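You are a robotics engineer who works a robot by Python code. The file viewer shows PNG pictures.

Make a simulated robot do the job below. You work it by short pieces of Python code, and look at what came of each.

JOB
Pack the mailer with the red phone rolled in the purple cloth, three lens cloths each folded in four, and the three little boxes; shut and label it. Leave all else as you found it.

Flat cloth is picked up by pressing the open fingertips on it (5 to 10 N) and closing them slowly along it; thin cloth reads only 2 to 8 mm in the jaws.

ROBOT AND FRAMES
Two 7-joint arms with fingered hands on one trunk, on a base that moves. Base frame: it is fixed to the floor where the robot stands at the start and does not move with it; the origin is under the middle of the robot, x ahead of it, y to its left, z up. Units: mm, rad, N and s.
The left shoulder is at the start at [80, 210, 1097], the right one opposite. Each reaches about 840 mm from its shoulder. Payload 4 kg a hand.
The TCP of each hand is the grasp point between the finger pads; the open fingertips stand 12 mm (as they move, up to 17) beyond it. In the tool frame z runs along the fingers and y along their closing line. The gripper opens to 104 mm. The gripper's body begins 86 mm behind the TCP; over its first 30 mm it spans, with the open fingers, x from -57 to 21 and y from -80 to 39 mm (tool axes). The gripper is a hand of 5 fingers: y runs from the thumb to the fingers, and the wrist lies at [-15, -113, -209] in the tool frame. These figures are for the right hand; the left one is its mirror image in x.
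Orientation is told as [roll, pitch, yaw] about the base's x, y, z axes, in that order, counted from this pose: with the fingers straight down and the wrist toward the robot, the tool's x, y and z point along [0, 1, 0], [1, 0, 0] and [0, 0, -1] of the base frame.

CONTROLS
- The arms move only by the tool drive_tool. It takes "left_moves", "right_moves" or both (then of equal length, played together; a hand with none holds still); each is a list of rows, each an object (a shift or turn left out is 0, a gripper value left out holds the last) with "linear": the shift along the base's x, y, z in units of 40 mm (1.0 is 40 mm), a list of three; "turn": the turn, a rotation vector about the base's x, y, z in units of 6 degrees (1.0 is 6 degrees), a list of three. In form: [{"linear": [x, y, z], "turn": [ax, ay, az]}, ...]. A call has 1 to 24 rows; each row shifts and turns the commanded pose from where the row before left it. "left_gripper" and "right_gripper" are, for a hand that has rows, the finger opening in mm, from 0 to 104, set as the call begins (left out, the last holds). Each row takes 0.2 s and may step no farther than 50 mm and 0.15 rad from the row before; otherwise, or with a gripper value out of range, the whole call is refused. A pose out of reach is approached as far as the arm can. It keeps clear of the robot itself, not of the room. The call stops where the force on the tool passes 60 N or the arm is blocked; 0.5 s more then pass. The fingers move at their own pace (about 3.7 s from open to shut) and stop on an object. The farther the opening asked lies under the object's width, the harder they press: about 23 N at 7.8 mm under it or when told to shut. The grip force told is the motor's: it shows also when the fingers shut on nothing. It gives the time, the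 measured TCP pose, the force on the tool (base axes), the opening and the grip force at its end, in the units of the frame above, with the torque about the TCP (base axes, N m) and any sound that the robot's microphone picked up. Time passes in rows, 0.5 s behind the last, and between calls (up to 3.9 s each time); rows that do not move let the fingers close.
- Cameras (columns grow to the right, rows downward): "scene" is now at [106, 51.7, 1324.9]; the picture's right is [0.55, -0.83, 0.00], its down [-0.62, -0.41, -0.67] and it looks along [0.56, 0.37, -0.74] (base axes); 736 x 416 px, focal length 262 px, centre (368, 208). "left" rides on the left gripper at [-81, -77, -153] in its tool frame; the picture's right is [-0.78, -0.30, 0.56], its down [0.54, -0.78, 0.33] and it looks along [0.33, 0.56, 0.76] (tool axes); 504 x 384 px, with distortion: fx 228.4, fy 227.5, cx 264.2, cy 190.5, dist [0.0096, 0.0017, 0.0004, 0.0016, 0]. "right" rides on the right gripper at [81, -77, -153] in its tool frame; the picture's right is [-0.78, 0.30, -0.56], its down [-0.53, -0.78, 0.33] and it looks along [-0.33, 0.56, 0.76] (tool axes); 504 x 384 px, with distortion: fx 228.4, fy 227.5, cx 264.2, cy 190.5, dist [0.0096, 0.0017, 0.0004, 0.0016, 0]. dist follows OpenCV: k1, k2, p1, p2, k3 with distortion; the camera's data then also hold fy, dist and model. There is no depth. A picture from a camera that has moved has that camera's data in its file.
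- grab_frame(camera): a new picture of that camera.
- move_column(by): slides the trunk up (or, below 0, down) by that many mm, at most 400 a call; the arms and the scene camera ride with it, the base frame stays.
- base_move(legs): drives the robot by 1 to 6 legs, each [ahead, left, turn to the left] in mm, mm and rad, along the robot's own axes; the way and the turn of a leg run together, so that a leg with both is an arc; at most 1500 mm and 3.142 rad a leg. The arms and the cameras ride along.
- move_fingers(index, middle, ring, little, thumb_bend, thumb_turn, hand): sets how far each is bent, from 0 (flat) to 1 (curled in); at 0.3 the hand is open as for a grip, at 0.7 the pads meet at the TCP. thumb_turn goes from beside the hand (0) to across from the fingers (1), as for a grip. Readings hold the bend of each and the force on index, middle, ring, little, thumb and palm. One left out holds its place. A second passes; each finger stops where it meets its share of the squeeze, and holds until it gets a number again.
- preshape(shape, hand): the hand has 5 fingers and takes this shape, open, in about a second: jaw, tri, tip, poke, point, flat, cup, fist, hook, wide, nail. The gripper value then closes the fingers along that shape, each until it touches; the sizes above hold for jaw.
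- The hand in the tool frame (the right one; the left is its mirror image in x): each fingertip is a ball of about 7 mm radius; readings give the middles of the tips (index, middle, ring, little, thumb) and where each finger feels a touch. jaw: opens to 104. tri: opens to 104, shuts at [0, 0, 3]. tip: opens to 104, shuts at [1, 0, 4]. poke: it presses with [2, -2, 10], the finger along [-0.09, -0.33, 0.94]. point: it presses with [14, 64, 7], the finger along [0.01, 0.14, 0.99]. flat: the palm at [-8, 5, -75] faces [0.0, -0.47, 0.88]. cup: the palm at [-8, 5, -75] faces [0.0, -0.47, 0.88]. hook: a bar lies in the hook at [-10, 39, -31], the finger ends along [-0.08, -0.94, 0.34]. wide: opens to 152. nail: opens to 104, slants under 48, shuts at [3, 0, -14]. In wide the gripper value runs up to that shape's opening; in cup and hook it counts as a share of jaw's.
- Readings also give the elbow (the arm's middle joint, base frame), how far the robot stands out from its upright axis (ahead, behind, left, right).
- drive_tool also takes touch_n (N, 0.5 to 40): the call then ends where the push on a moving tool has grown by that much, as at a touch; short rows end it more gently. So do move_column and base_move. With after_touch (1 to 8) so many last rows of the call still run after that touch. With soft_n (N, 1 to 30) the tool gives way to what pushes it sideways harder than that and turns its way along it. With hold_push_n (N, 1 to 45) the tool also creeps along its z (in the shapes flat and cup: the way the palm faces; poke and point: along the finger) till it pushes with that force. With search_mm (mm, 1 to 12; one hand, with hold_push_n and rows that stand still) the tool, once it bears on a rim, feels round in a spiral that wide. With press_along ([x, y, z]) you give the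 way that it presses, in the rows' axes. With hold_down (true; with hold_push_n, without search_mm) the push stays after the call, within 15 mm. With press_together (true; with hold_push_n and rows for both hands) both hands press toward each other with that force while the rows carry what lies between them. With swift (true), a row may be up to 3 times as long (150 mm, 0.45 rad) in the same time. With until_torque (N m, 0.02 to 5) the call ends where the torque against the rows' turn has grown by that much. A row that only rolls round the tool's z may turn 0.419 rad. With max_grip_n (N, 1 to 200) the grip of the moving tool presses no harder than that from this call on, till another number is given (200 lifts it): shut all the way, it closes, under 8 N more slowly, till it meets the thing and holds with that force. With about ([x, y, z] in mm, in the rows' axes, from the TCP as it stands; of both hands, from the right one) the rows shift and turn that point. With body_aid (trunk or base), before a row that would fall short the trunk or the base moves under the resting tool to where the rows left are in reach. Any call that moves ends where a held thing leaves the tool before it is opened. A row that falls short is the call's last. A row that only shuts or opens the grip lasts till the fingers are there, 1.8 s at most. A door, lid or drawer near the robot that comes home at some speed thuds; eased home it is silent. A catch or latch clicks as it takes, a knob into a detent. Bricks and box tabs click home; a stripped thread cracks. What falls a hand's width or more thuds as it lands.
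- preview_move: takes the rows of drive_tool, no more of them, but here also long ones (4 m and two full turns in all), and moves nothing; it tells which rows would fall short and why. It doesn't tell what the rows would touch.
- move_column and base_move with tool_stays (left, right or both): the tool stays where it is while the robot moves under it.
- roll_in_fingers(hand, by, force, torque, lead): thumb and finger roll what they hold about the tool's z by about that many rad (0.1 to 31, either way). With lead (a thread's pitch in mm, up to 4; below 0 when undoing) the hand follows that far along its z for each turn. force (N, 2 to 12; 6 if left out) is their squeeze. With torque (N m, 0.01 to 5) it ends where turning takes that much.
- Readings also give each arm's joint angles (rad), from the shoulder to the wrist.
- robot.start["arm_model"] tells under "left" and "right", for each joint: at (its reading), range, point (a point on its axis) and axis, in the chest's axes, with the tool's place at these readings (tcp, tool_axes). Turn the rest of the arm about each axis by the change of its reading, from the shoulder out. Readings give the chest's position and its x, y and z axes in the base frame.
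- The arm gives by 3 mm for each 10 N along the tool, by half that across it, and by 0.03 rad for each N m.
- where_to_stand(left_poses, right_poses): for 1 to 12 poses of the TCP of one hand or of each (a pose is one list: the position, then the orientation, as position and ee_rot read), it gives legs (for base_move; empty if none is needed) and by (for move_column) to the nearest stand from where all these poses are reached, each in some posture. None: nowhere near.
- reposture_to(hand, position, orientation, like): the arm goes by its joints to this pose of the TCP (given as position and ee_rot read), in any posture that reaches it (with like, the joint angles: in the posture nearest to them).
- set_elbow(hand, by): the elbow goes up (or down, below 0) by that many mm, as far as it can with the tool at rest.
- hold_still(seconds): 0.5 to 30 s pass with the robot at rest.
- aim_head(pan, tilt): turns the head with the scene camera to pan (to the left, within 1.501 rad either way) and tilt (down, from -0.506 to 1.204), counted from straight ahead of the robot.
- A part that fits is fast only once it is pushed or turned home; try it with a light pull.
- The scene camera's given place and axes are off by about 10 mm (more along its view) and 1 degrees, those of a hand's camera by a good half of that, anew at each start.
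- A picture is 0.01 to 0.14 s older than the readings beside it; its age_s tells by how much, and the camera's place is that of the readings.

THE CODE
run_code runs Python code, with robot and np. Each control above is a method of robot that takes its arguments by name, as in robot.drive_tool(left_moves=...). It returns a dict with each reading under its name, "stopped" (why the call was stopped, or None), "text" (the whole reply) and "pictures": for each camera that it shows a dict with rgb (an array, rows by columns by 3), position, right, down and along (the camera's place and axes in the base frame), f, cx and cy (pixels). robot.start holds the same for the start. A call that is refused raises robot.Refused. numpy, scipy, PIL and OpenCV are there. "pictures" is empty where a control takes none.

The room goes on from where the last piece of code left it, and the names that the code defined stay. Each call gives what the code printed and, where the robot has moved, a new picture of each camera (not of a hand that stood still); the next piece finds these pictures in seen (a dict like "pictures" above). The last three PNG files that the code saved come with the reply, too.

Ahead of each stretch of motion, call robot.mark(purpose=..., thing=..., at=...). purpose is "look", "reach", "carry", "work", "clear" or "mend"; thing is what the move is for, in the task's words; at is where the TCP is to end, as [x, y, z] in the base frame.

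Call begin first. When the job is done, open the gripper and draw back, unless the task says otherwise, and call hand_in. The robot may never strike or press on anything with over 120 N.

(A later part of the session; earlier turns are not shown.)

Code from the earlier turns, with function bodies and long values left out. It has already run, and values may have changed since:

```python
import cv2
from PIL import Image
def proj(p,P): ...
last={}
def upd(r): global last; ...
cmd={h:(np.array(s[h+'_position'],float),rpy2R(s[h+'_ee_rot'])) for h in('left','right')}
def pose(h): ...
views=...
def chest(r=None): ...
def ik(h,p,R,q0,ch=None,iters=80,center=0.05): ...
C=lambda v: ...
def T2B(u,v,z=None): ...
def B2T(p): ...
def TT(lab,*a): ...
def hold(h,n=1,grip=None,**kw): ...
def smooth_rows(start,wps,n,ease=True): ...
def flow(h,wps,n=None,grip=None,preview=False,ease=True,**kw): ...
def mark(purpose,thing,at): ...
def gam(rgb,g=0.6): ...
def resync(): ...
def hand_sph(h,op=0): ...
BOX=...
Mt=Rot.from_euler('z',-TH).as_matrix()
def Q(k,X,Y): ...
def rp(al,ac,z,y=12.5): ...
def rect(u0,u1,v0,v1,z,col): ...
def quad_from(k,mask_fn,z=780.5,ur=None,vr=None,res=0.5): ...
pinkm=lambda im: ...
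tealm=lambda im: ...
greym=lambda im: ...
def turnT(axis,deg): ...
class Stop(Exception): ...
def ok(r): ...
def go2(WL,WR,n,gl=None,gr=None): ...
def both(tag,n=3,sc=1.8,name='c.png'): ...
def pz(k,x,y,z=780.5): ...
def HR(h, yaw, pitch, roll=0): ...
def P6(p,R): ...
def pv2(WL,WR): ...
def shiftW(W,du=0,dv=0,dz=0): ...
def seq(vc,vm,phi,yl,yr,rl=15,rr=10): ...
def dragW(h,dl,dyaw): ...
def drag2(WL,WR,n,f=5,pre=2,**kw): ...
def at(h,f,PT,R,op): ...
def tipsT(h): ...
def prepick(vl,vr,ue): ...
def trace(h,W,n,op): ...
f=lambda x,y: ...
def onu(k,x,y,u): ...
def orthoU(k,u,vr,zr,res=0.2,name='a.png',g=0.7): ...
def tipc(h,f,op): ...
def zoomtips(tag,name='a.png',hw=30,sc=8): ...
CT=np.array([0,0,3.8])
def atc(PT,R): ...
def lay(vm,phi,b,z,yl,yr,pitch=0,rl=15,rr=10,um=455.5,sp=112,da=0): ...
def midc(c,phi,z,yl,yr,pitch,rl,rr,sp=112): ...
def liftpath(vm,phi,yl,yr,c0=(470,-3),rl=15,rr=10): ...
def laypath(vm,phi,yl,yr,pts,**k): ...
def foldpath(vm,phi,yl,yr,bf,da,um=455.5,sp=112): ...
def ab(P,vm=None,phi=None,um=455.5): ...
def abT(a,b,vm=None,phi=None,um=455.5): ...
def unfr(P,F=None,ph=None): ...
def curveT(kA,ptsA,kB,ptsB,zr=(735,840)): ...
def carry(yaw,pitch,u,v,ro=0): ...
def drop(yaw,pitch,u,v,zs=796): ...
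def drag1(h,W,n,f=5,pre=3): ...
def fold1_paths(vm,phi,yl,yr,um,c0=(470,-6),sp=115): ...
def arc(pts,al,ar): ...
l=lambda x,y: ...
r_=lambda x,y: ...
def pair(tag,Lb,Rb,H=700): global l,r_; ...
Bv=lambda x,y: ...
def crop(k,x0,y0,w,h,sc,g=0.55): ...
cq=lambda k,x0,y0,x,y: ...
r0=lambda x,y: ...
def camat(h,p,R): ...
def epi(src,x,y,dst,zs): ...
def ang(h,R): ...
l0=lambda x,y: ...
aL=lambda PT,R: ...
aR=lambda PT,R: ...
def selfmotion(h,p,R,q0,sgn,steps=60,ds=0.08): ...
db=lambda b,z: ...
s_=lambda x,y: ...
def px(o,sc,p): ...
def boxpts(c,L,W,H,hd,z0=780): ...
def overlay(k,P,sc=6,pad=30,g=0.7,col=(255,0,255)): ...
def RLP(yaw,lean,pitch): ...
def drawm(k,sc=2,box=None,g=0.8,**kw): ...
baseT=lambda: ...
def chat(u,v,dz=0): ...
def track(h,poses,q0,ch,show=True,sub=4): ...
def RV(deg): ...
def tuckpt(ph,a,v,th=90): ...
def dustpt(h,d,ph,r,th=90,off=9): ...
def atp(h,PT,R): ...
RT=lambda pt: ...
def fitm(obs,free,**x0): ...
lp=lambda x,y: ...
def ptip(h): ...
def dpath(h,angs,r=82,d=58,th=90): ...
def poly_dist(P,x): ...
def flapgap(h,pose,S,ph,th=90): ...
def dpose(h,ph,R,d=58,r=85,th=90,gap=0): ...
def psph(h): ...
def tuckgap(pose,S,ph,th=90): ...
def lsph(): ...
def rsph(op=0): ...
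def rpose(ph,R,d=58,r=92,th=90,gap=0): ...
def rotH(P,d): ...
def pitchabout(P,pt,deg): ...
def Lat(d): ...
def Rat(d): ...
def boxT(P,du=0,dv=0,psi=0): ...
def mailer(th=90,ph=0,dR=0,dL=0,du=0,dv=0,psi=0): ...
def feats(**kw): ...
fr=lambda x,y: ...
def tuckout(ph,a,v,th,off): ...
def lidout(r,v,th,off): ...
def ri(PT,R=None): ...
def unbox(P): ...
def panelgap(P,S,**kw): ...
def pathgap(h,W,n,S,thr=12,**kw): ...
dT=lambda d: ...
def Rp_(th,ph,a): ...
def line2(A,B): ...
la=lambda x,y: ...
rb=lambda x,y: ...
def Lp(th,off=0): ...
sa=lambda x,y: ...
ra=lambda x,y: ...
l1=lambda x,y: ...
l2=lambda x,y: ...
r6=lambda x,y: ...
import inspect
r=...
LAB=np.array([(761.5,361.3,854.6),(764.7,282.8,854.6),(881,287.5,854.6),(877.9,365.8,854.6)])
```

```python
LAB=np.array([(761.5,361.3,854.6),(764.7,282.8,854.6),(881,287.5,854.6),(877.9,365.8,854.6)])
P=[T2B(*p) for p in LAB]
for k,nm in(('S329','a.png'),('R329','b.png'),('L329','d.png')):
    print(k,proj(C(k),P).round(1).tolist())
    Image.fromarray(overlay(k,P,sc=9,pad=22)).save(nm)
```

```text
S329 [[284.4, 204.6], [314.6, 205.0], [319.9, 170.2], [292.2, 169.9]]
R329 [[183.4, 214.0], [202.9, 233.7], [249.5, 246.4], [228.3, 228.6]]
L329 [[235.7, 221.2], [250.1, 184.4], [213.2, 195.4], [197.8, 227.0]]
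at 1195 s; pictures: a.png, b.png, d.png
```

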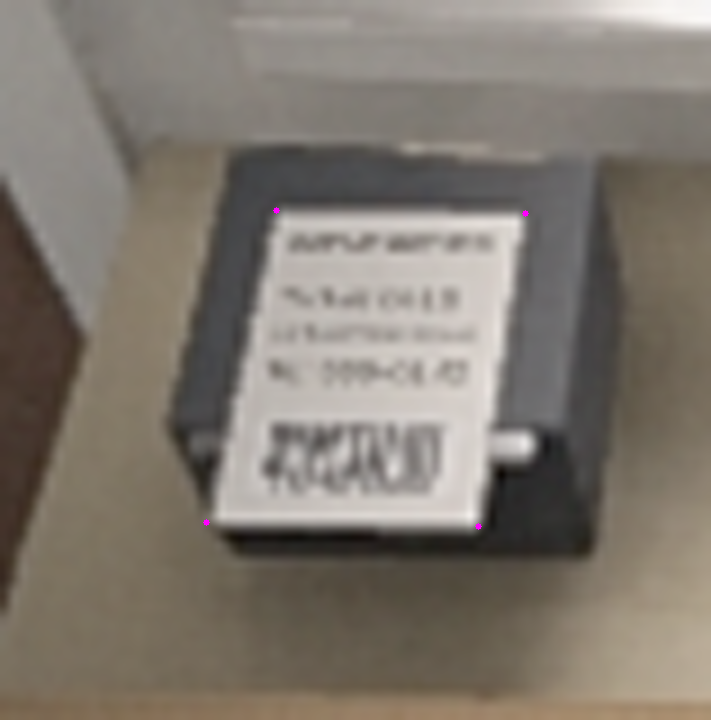

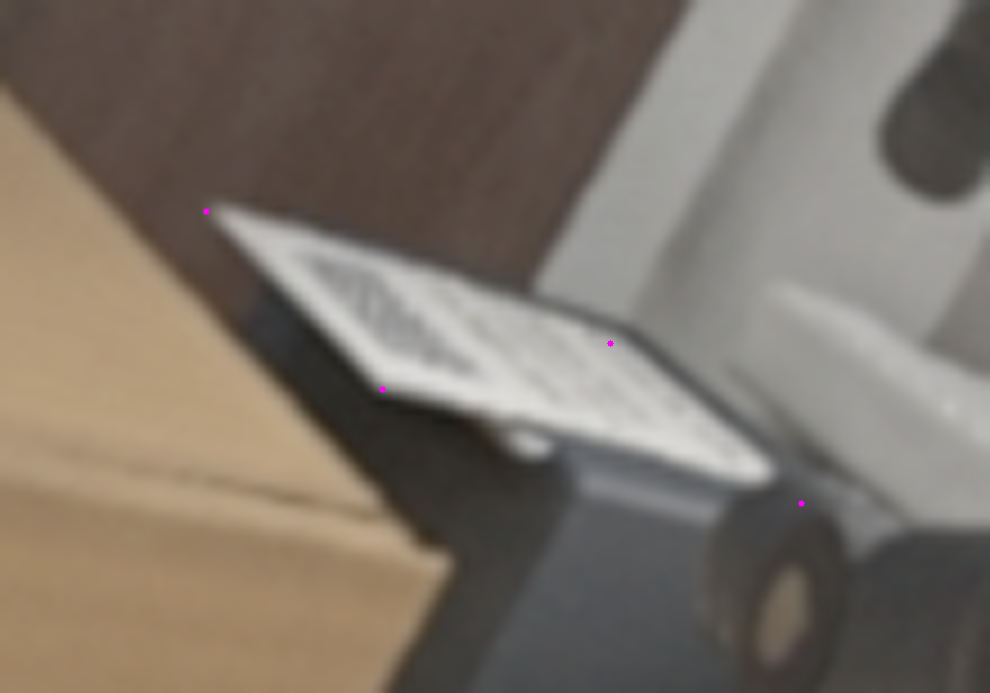

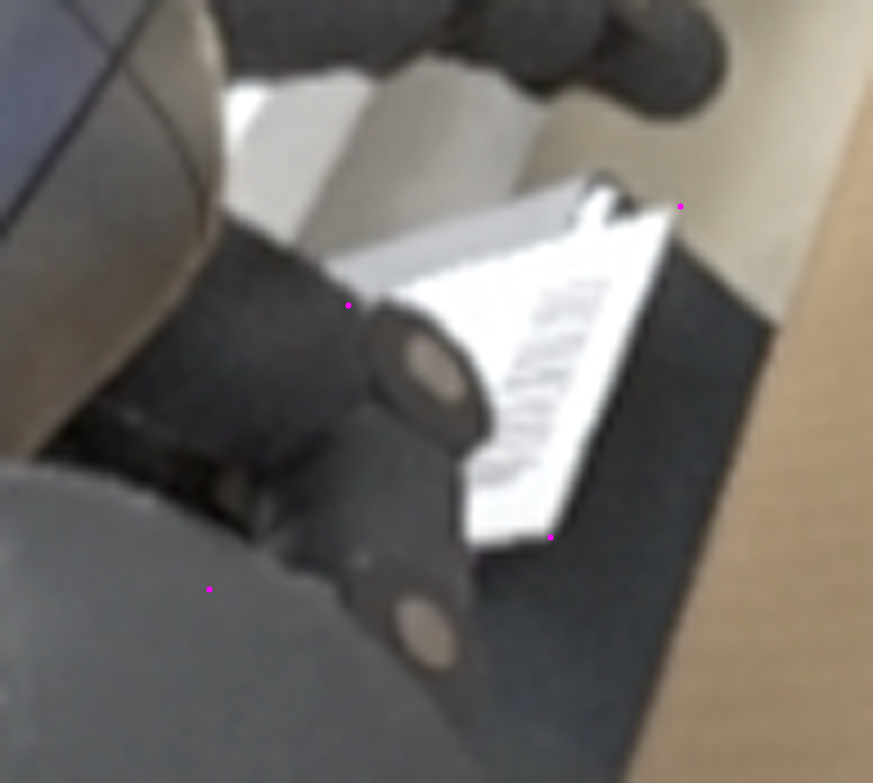

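```python
BOX={'mailer':((521,704),(172,441),(780,871)),'table':((479,968),(-321,445),(750,780)),'sill':((942,1100),(-900,500),(845,885)),'wood':((0,968),(-1100,-312),(740,790)),'disp':((796,902),(262,390),(780,858)),'bar':((786,797),(270,375),(844,854))}
def room2(h,p,R,op):
    S=np.vstack([rsph(op),hand_sph(h,op)[14:]]); A=(p+S[:,:3]@R.T)@Mt.T; out={}
    for k,b in BOX.items():
        b=np.array(b,float); d=np.linalg.norm(np.maximum(np.maximum(b[:,0]-A,A-b[:,1]),0),axis=1)-S[:,3]; out[k]=(round(d.min()),int(d.argmin()))
    return out
for yaw,pit,ro in((88,64,10),(90,64,10),(88,64,5),(88,64,0),(90,66,5),(86,64,15),(92,66,0)):
    R=HR('right',yaw,pit,ro); p,_=atc((773,296,854.6),R)
    print(yaw,pit,ro,room2('right',p,R,30),'cam',B2T(p+R@[81,-77,-153]).round(),'y',(Mt@R[:,1]).round(2))
    track('right',[cmd['right'],atc((770,235,860),R),(p,R)],last['right_joint angles'],chest())
```

```text
88 64 10 {'mailer': (19, 34), 'table': (12, 33), 'sill': (106, 25), 'wood': (319, 33), 'disp': (6, 21), 'bar': (9, 10)} cam [687. 124. 868.] y [0.2 0.4 0.9]
    0 0.73 1 [-1.1 -0.4  0.9  1.8 -1.1  0.9  1.5] [ 311. -205.  950.] [ 599. -118.  944.]
    0 0.41 6 [-0.6  0.6  0.9  0.7 -1.9  1.6  1.3] [496.   4. 960.] [775.  -7. 849.]
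    0 0.5 4 [-0.6  0.6  0.6  0.5 -1.7  1.4  1.2] [508.   3. 966.] [778.  54. 844.]
90 64 10 {'mailer': (22, 34), 'table': (12, 33), 'sill': (104, 33), 'wood': (319, 33), 'disp': (6, 21), 'bar': (9, 10)} cam [693. 121. 868.] y [0.2 0.4 0.9]
    0 0.73 1 [-1.1 -0.4  0.9  1.8 -1.1  0.9  1.5] [ 311. -205.  950.] [ 599. -118.  944.]
    0 0.39 6 [-0.5  0.6  0.9  0.7 -1.9  1.6  1.3] [506.   1. 964.] [783.  -6. 849.]
    0 0.44 4 [-0.5  0.7  0.6  0.5 -1.7  1.4  1.2] [519.   1. 971.] [786.  55. 844.]
88 64 5 {'mailer': (19, 34), 'table': (13, 33), 'sill': (111, 33), 'wood': (319, 33), 'disp': (9, 21), 'bar': (8, 10)} cam [686. 124. 861.] y [0.1 0.4 0.9]
    0 0.73 1 [-1.1 -0.4  0.9  1.8 -1.1  0.9  1.5] [ 311. -205.  950.] [ 599. -118.  944.]
    0 0.4 6 [-0.6  0.6  0.9  0.7 -1.9  1.6  1.2] [496.   3. 960.] [776.  -7. 850.]
    0 0.51 4 [-0.6  0.6  0.6  0.5 -1.7  1.4  1.1] [509.   2. 966.] [779.  54. 845.]
88 64 0 {'mailer': (19, 34), 'table': (14, 33), 'sill': (110, 33), 'wood': (319, 33), 'disp': (11, 21), 'bar': (7, 10)} cam [686. 124. 854.] y [0.  0.4 0.9]
    0 0.73 1 [-1.1 -0.4  0.9  1.8 -1.1  0.9  1.5] [ 311. -205.  950.] [ 599. -118.  944.]
    0 0.39 6 [-0.6  0.6  0.9  0.7 -1.9  1.6  1.1] [496.   2. 960.] [777.  -7. 851.]
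    0 0.51 4 [-0.6  0.6  0.6  0.5 -1.7  1.4  1.1] [509.   2. 966.] [780.  54. 846.]
90 66 5 {'mailer': (22, 34), 'table': (5, 33), 'sill': (104, 33), 'wood': (319, 33), 'disp': (7, 21), 'bar': (8, 10)} cam [692. 121. 855.] y [0.1 0.4 0.9]
    0 0.73 1 [-1.1 -0.4  0.9  1.8 -1.1  0.9  1.5] [ 311. -205.  950.] [ 599. -118.  944.]
    0 0.36 6 [-0.5  0.6  0.8  0.6 -1.9  1.6  1.2] [509.  -1. 965.] [783.  -6. 842.]
    0 0.38 4 [-0.5  0.7  0.6  0.4 -1.6  1.5  1.1] [525.   0. 974.] [786.  55. 836.]
86 64 15 {'mailer': (16, 34), 'table': (11, 33), 'sill': (104, 25), 'wood': (319, 33), 'disp': (4, 21), 'bar': (12, 10)} cam [683. 127. 875.] y [0.3 0.4 0.9]
    0 0.73 1 [-1.1 -0.4  0.9  1.8 -1.1  0.9  1.5] [ 311. -205.  950.] [ 599. -118.  944.]
    0 0.46 6 [-0.6  0.5  0.9  0.8 -1.8  1.6  1.4] [486.   6. 957.] [765.  -6. 848.]
    0 0.56 4 [-0.6  0.6  0.7  0.6 -1.7  1.4  1.3] [497.   6. 962.] [768.  55. 842.]
92 66 0 {'mailer': (24, 34), 'table': (6, 33), 'sill': (94, 33), 'wood': (319, 33), 'disp': (9, 21), 'bar': (6, 10)} cam [698. 119. 848.] y [-0.   0.4  0.9]
    0 0.73 1 [-1.1 -0.4  0.9  1.8 -1.1  0.9  1.5] [ 311. -205.  950.] [ 599. -118.  944.]
    0 0.33 6 [-0.5  0.6  0.8  0.6 -1.9  1.7  1.1] [521.  -5. 970.] [793.  -5. 843.]
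    0 0.3 4 [-0.5  0.7  0.5  0.3 -1.7  1.5  1. ] [539.  -3. 982.] [796.  56. 838.]
at 1195 s; pictures: none, as the robot has not moved
```

```python
RG=HR('right',88,63,6)
W=[atc((745,175,895),HR('right',80,60,6)),atc((770,250,857),HR('right',88,62,6))]
PQ=smooth_rows(cmd['right'],W,9)[2]
rs=[room2('right',*x,30) for x in PQ]; print({k:min(r_[k] for r_ in rs) for k in rs[0]})
if flow('right',W,9,preview=True):
    mark('reach','label',atc((773,296,854.6),RG)[0])
    ok(flow('right',W,9,grip=30,max_grip_n=10))
    print(tipsT('right'), B2T(last['right_elbow']))
    both(330)
```

```text
{'mailer': (29, 8), 'table': (24, 33), 'sill': (113, 33), 'wood': (196, 33), 'disp': (23, 0), 'bar': (21, 0)}
9 rows, max step 25 mm 0.061 rad: every row is in reach
t 1198.3 stopped: None
right pos [738.1, 330.3, 857.8] rot [0.217, -1.077, 1.454] F [-3.3, -2.2, 1.5] T [-0.64, 0.01, -0.35] open 30.8 grip 0.1 ff [0.0, 0.0, 0.0, 0.0, 0.0, 0.1] elb [491.0, 28.0, 949.0]
  > right joints allow a turn about the tool's z of: [1.222, -4.712]
   T: [769.9 247.3 857.8] q [-0.463, 0.501, 0.469, 0.719, -1.587, 1.463, 1.258]
(array([772.5, 260.5, 875.2]), array([767.4, 239.1, 836.3])) [491.1 -26.  949. ]
at 1198 s; pictures: scene, right, c.png
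```

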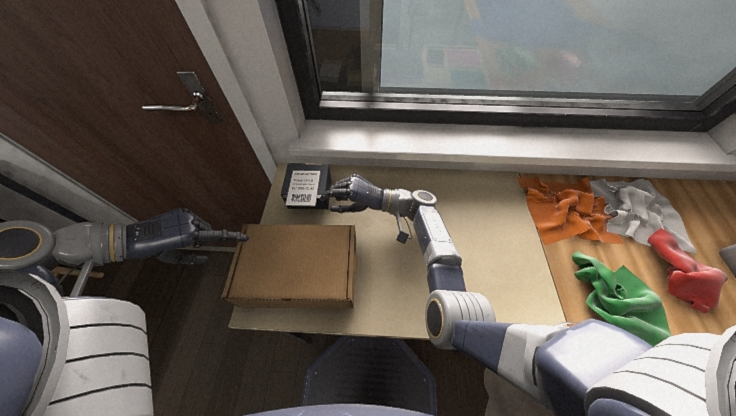

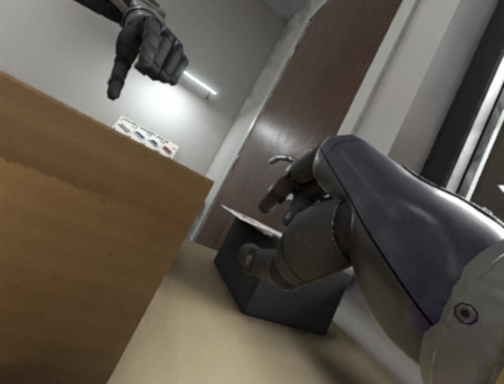

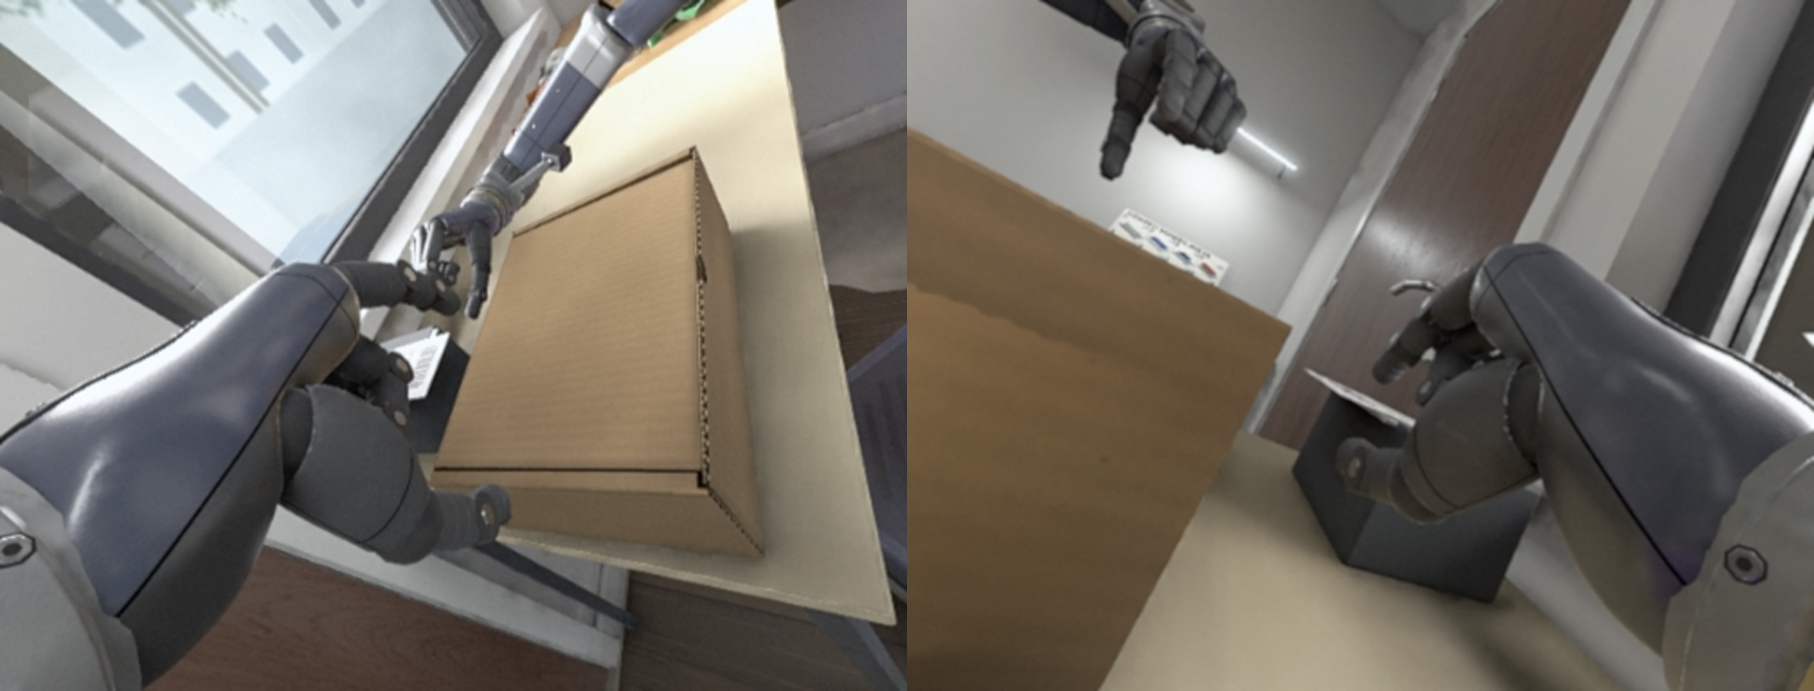

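```python
P=[T2B(*p) for p in LAB]
Image.fromarray(overlay('R330',P[:2],sc=9,pad=40)).save('a.png')
Image.fromarray(crop('S330',270,150,110,80,9,0.7)).save('b.png')
print(proj(C('R330'),P).round(1).tolist(), proj(C('R330'),[T2B(704,176,870)]).round(1))
```

```text
[[219.7, 204.6], [239.8, 218.7], [325.2, 258.8], [289.8, 238.2]] [[204.8 178.8]]
at 1198 s; pictures: a.png, b.png
```

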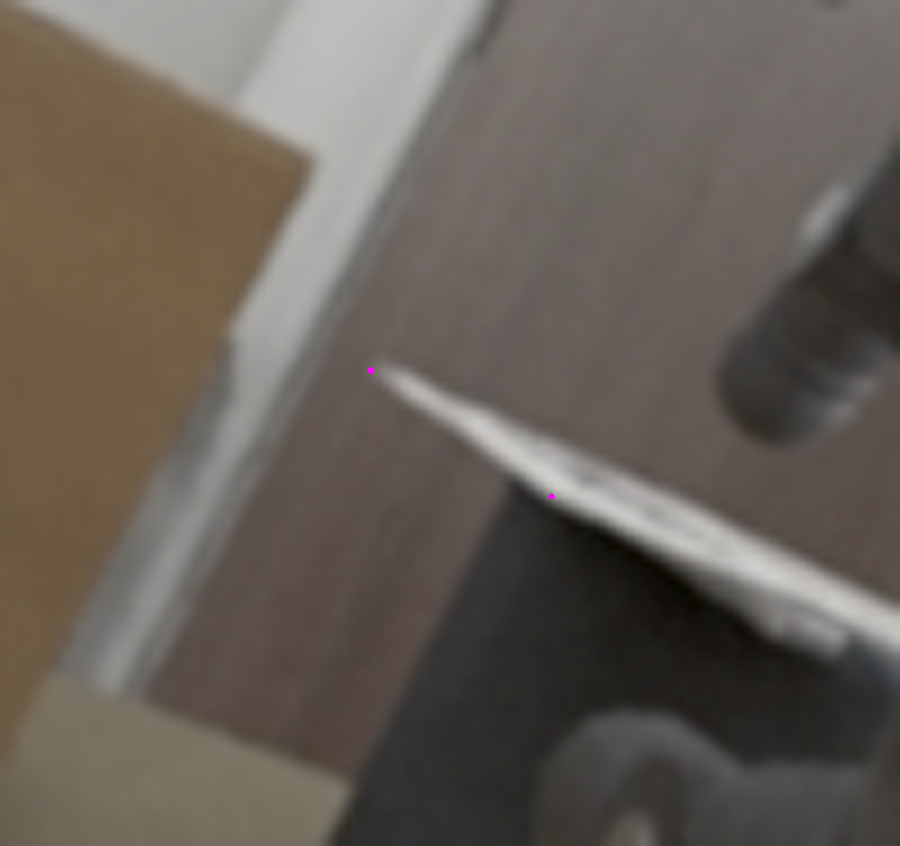

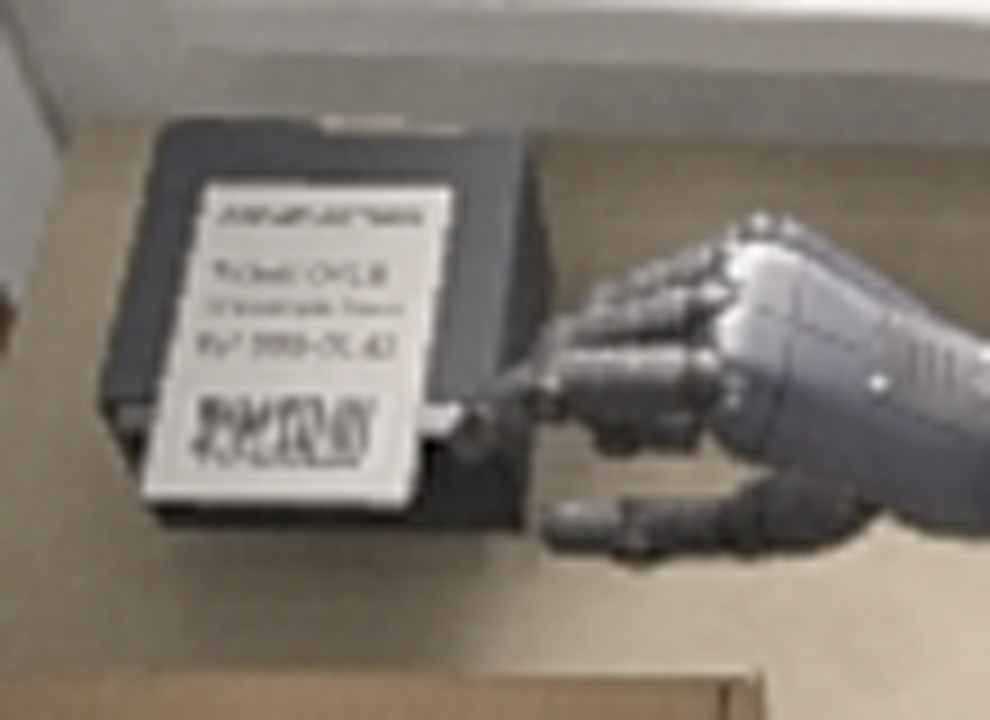

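```python
W=[atc((774,297,855),RG)]
if flow('right',W,5,preview=True):
    r=flow('right',W,5,touch_n=9)
    print(tipsT('right'), B2T(last['right_elbow']))
    both(331)
    Image.fromarray(overlay('R331',P[:2],sc=9,pad=40)).save('a.png')
    Image.fromarray(crop('S331',270,150,110,80,9,0.7)).save('b.png')
```

```text
5 rows, max step 13 mm 0.005 rad: every row is in reach
t 1201.3 stopped: None
right pos [737.5, 376.5, 856.1] rot [0.231, -1.089, 1.442] F [-0.7, -0.1, 0.5] T [-0.51, 0.15, 0.04] open 30.8 grip 0.1 ff [0.0, 0.0, 0.0, 0.0, 0.1, 0.0] elb [504.0, 50.0, 962.0]
  > right joints allow a turn about the tool's z of: [1.047, -0.524]
   T: [774.4 293.3 856.1] q [-0.532, 0.59, 0.503, 0.574, -1.585, 1.393, 1.178]
(array([777.1, 306.3, 873.7]), array([771.8, 285.4, 834.5])) [506.4  -5.6 962. ]
at 1201 s; pictures: scene, right, c.png, a.png, b.png
```

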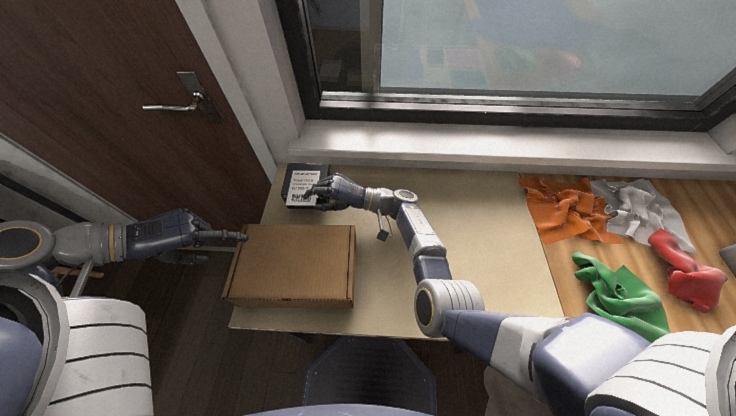

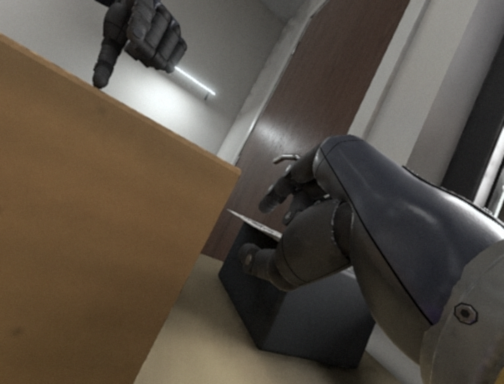

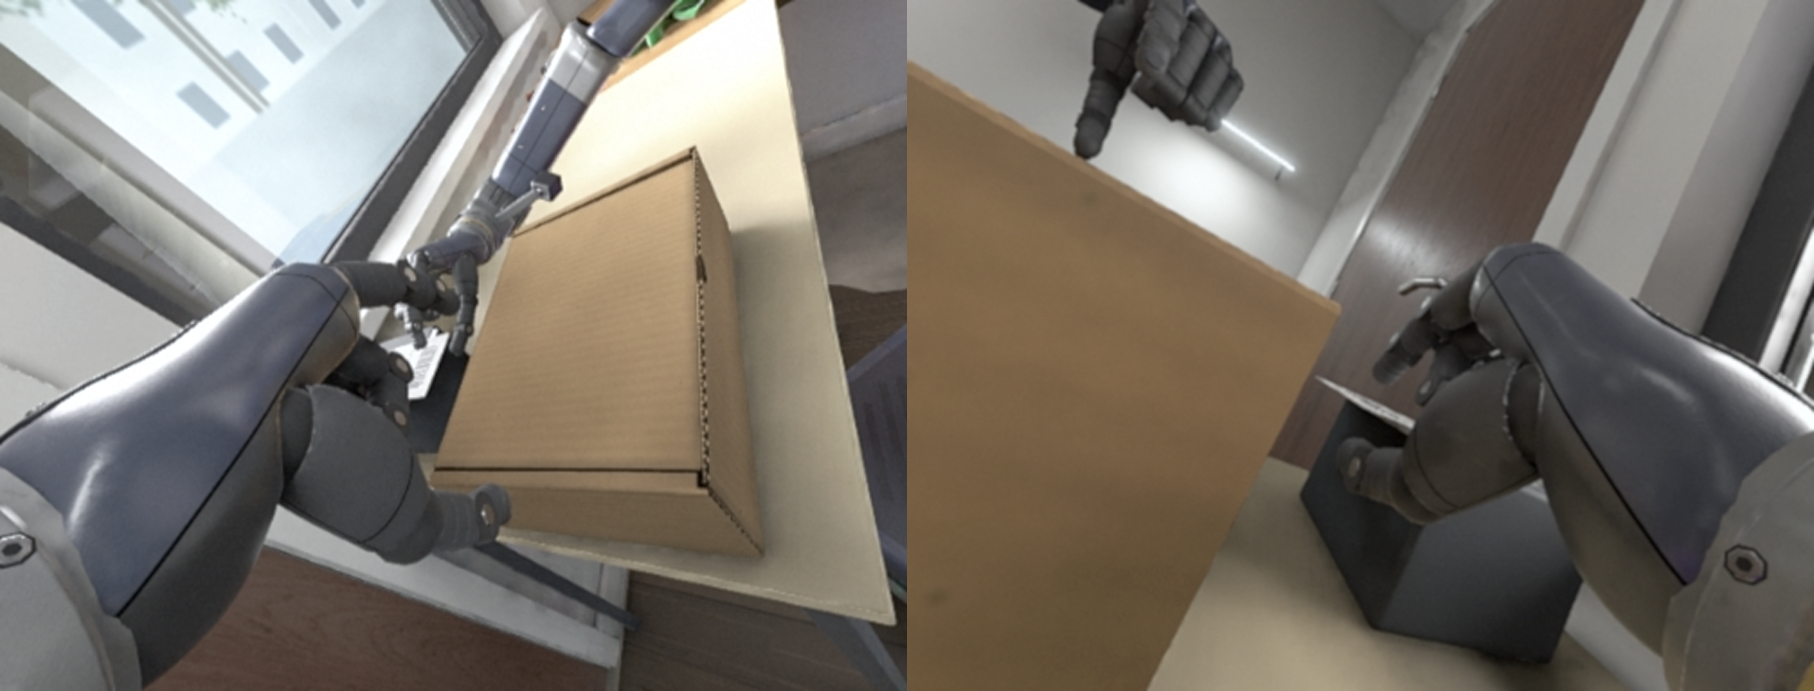

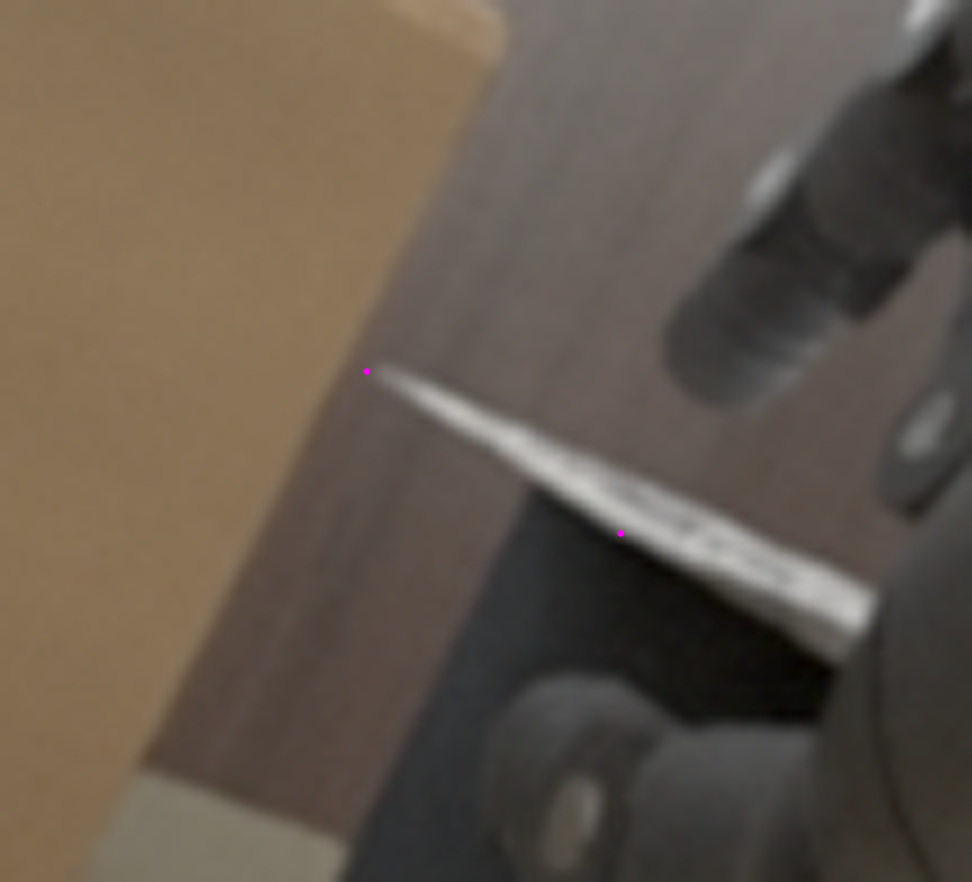

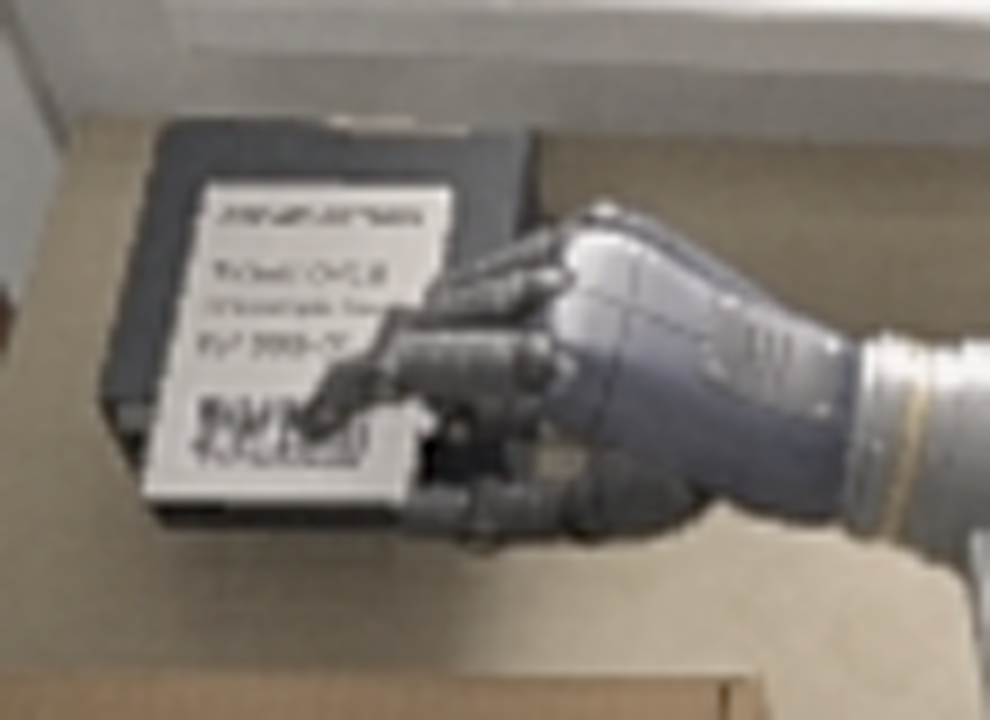

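```python
r=hold('right',1,grip=0,max_grip_n=10)
print(r['right_fingertips'], r.get('right_touch'), tipsT('right'))
both(332)
Image.fromarray(overlay('R332',P[:2],sc=9,pad=40)).save('a.png')
Image.fromarray(crop('S332',270,150,110,80,9,0.7)).save('b.png')
```

```text
t 1203.0 stopped: None
right pos [737.8, 376.6, 856.7] rot [0.232, -1.091, 1.442] F [0.5, 0.8, 2.3] T [-0.24, 0.12, 0.07] open 0.0 grip 10.3 ff [4.6, 0.0, 0.0, 0.0, 2.1, 0.0] elb [505.0, 50.0, 962.0]
  > right joints allow a turn about the tool's z of: [1.047, -0.524]
[[0.6, 7.6, 5.2], [-8.9, -4.1, -47.5], [-24.7, -7.7, -55.9], [-36.0, -7.8, -61.9], [0.2, -6.8, 2.1]] [[0.0, 1.6, 6.7], None, None, None, [0.8, -3.1, -2.9]] (array([774.8, 301.4, 861.2]), array([773.7, 292.2, 849.7]))
at 1204 s; pictures: scene, right, c.png, a.png, b.png
```

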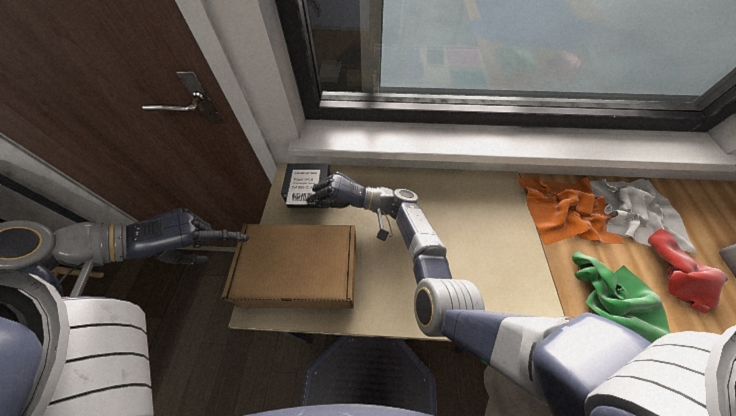

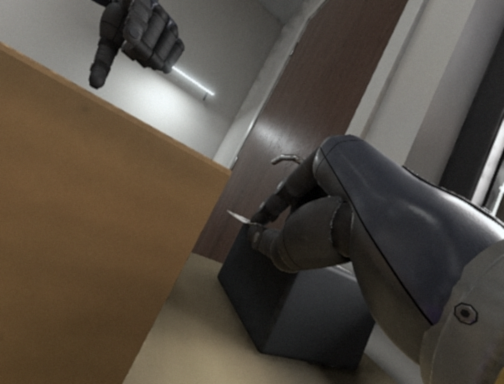

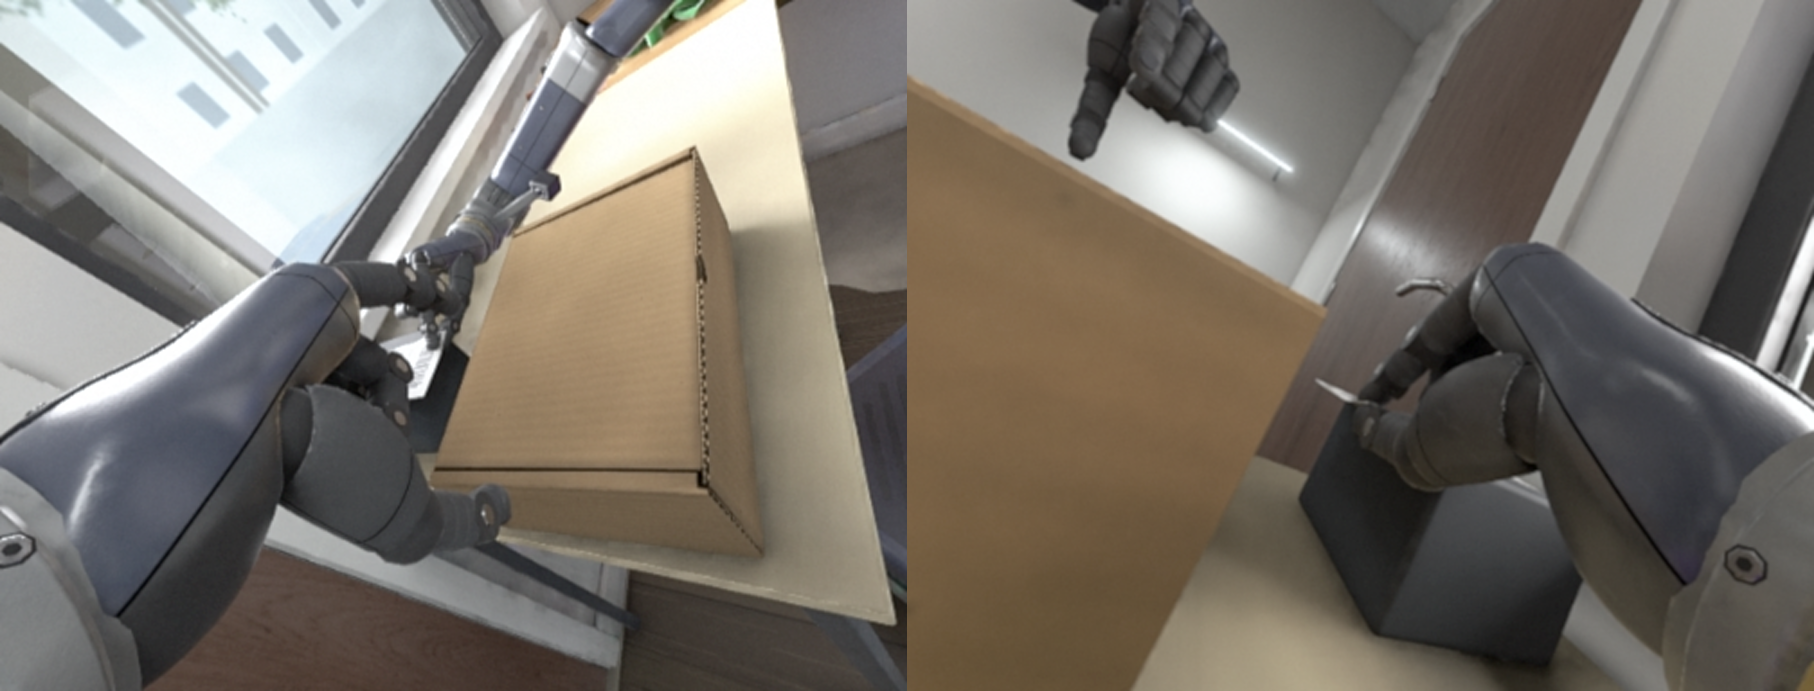

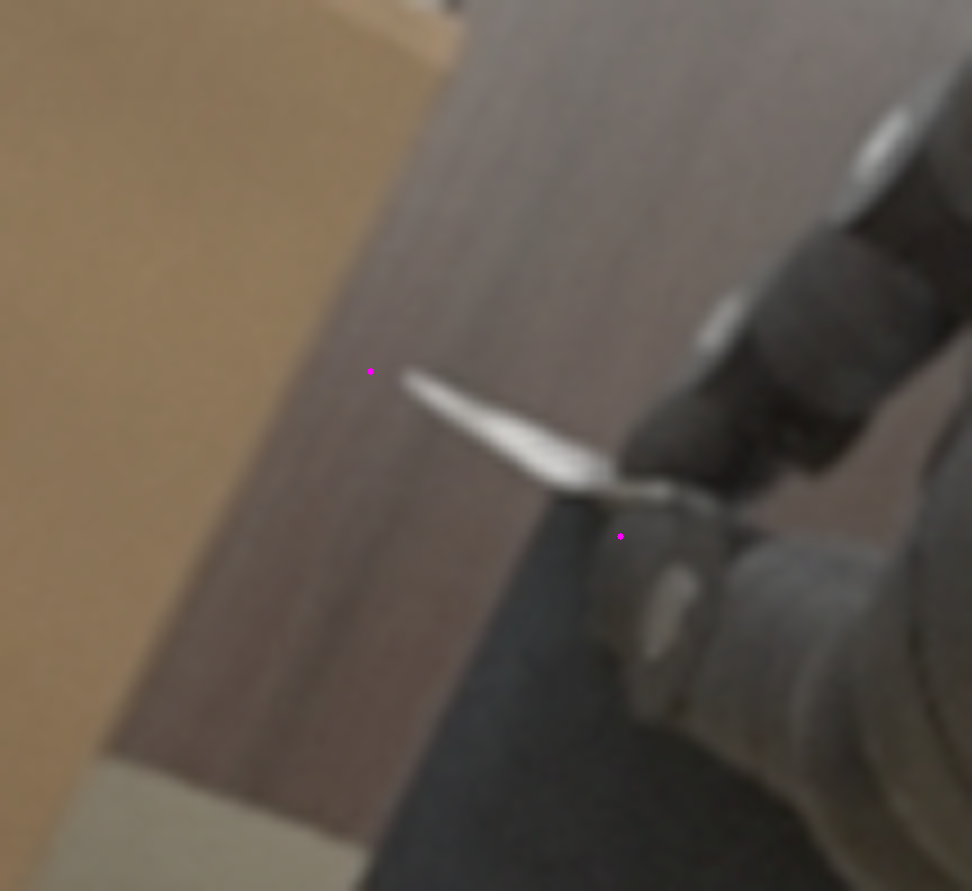

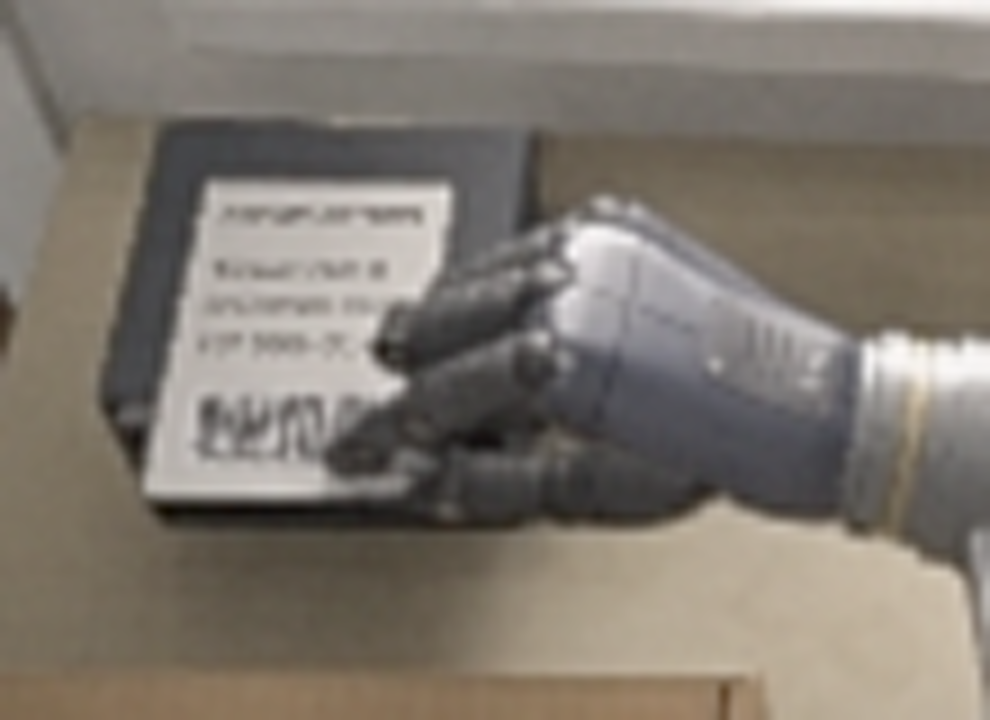

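```python
W=[atc((784,299,885),RG)]
mark('carry','label',atc((565,277,890),RG)[0])
if flow('right',W,6,preview=True):
    r=flow('right',W,6)
    print(r['right_fingertips'], r.get('right_touch'), tipsT('right'))
    both(333)
    Image.fromarray(crop('R333',190,140,200,160,6,0.7)).save('a.png')
    Image.fromarray(crop('S333',265,145,110,80,9,0.7)).save('b.png')
```

```text
6 rows, max step 7 mm 0.000 rad: every row is in reach
t 1205.4 stopped: None
right pos [747.0, 379.9, 885.8] rot [0.23, -1.089, 1.443] F [-1.4, -0.5, 1.2] T [-0.57, 0.13, 0.0] open 0.0 grip 10.2 ff [8.4, 0.0, 0.0, 0.1, 8.5, 0.0] elb [504.0, 51.0, 962.0]
  > right joints allow a turn about the tool's z of: [1.222, -0.698]
   T: [784.2 295.6 885.8] q [-0.545, 0.593, 0.483, 0.675, -1.585, 1.372, 1.281]
[[2.6, 3.9, 3.2], [-8.5, -3.8, -58.9], [-24.6, -3.5, -66.4], [-36.9, -5.5, -70.7], [0.2, -5.6, 2.4]] [[0.8, -0.2, 2.7], None, None, None, [0.9, -1.3, 3.1]] (array([782. , 300.3, 888.1]), array([783.3, 295.3, 879.8]))
at 1205 s; pictures: scene, right, c.png, a.png, b.png
```

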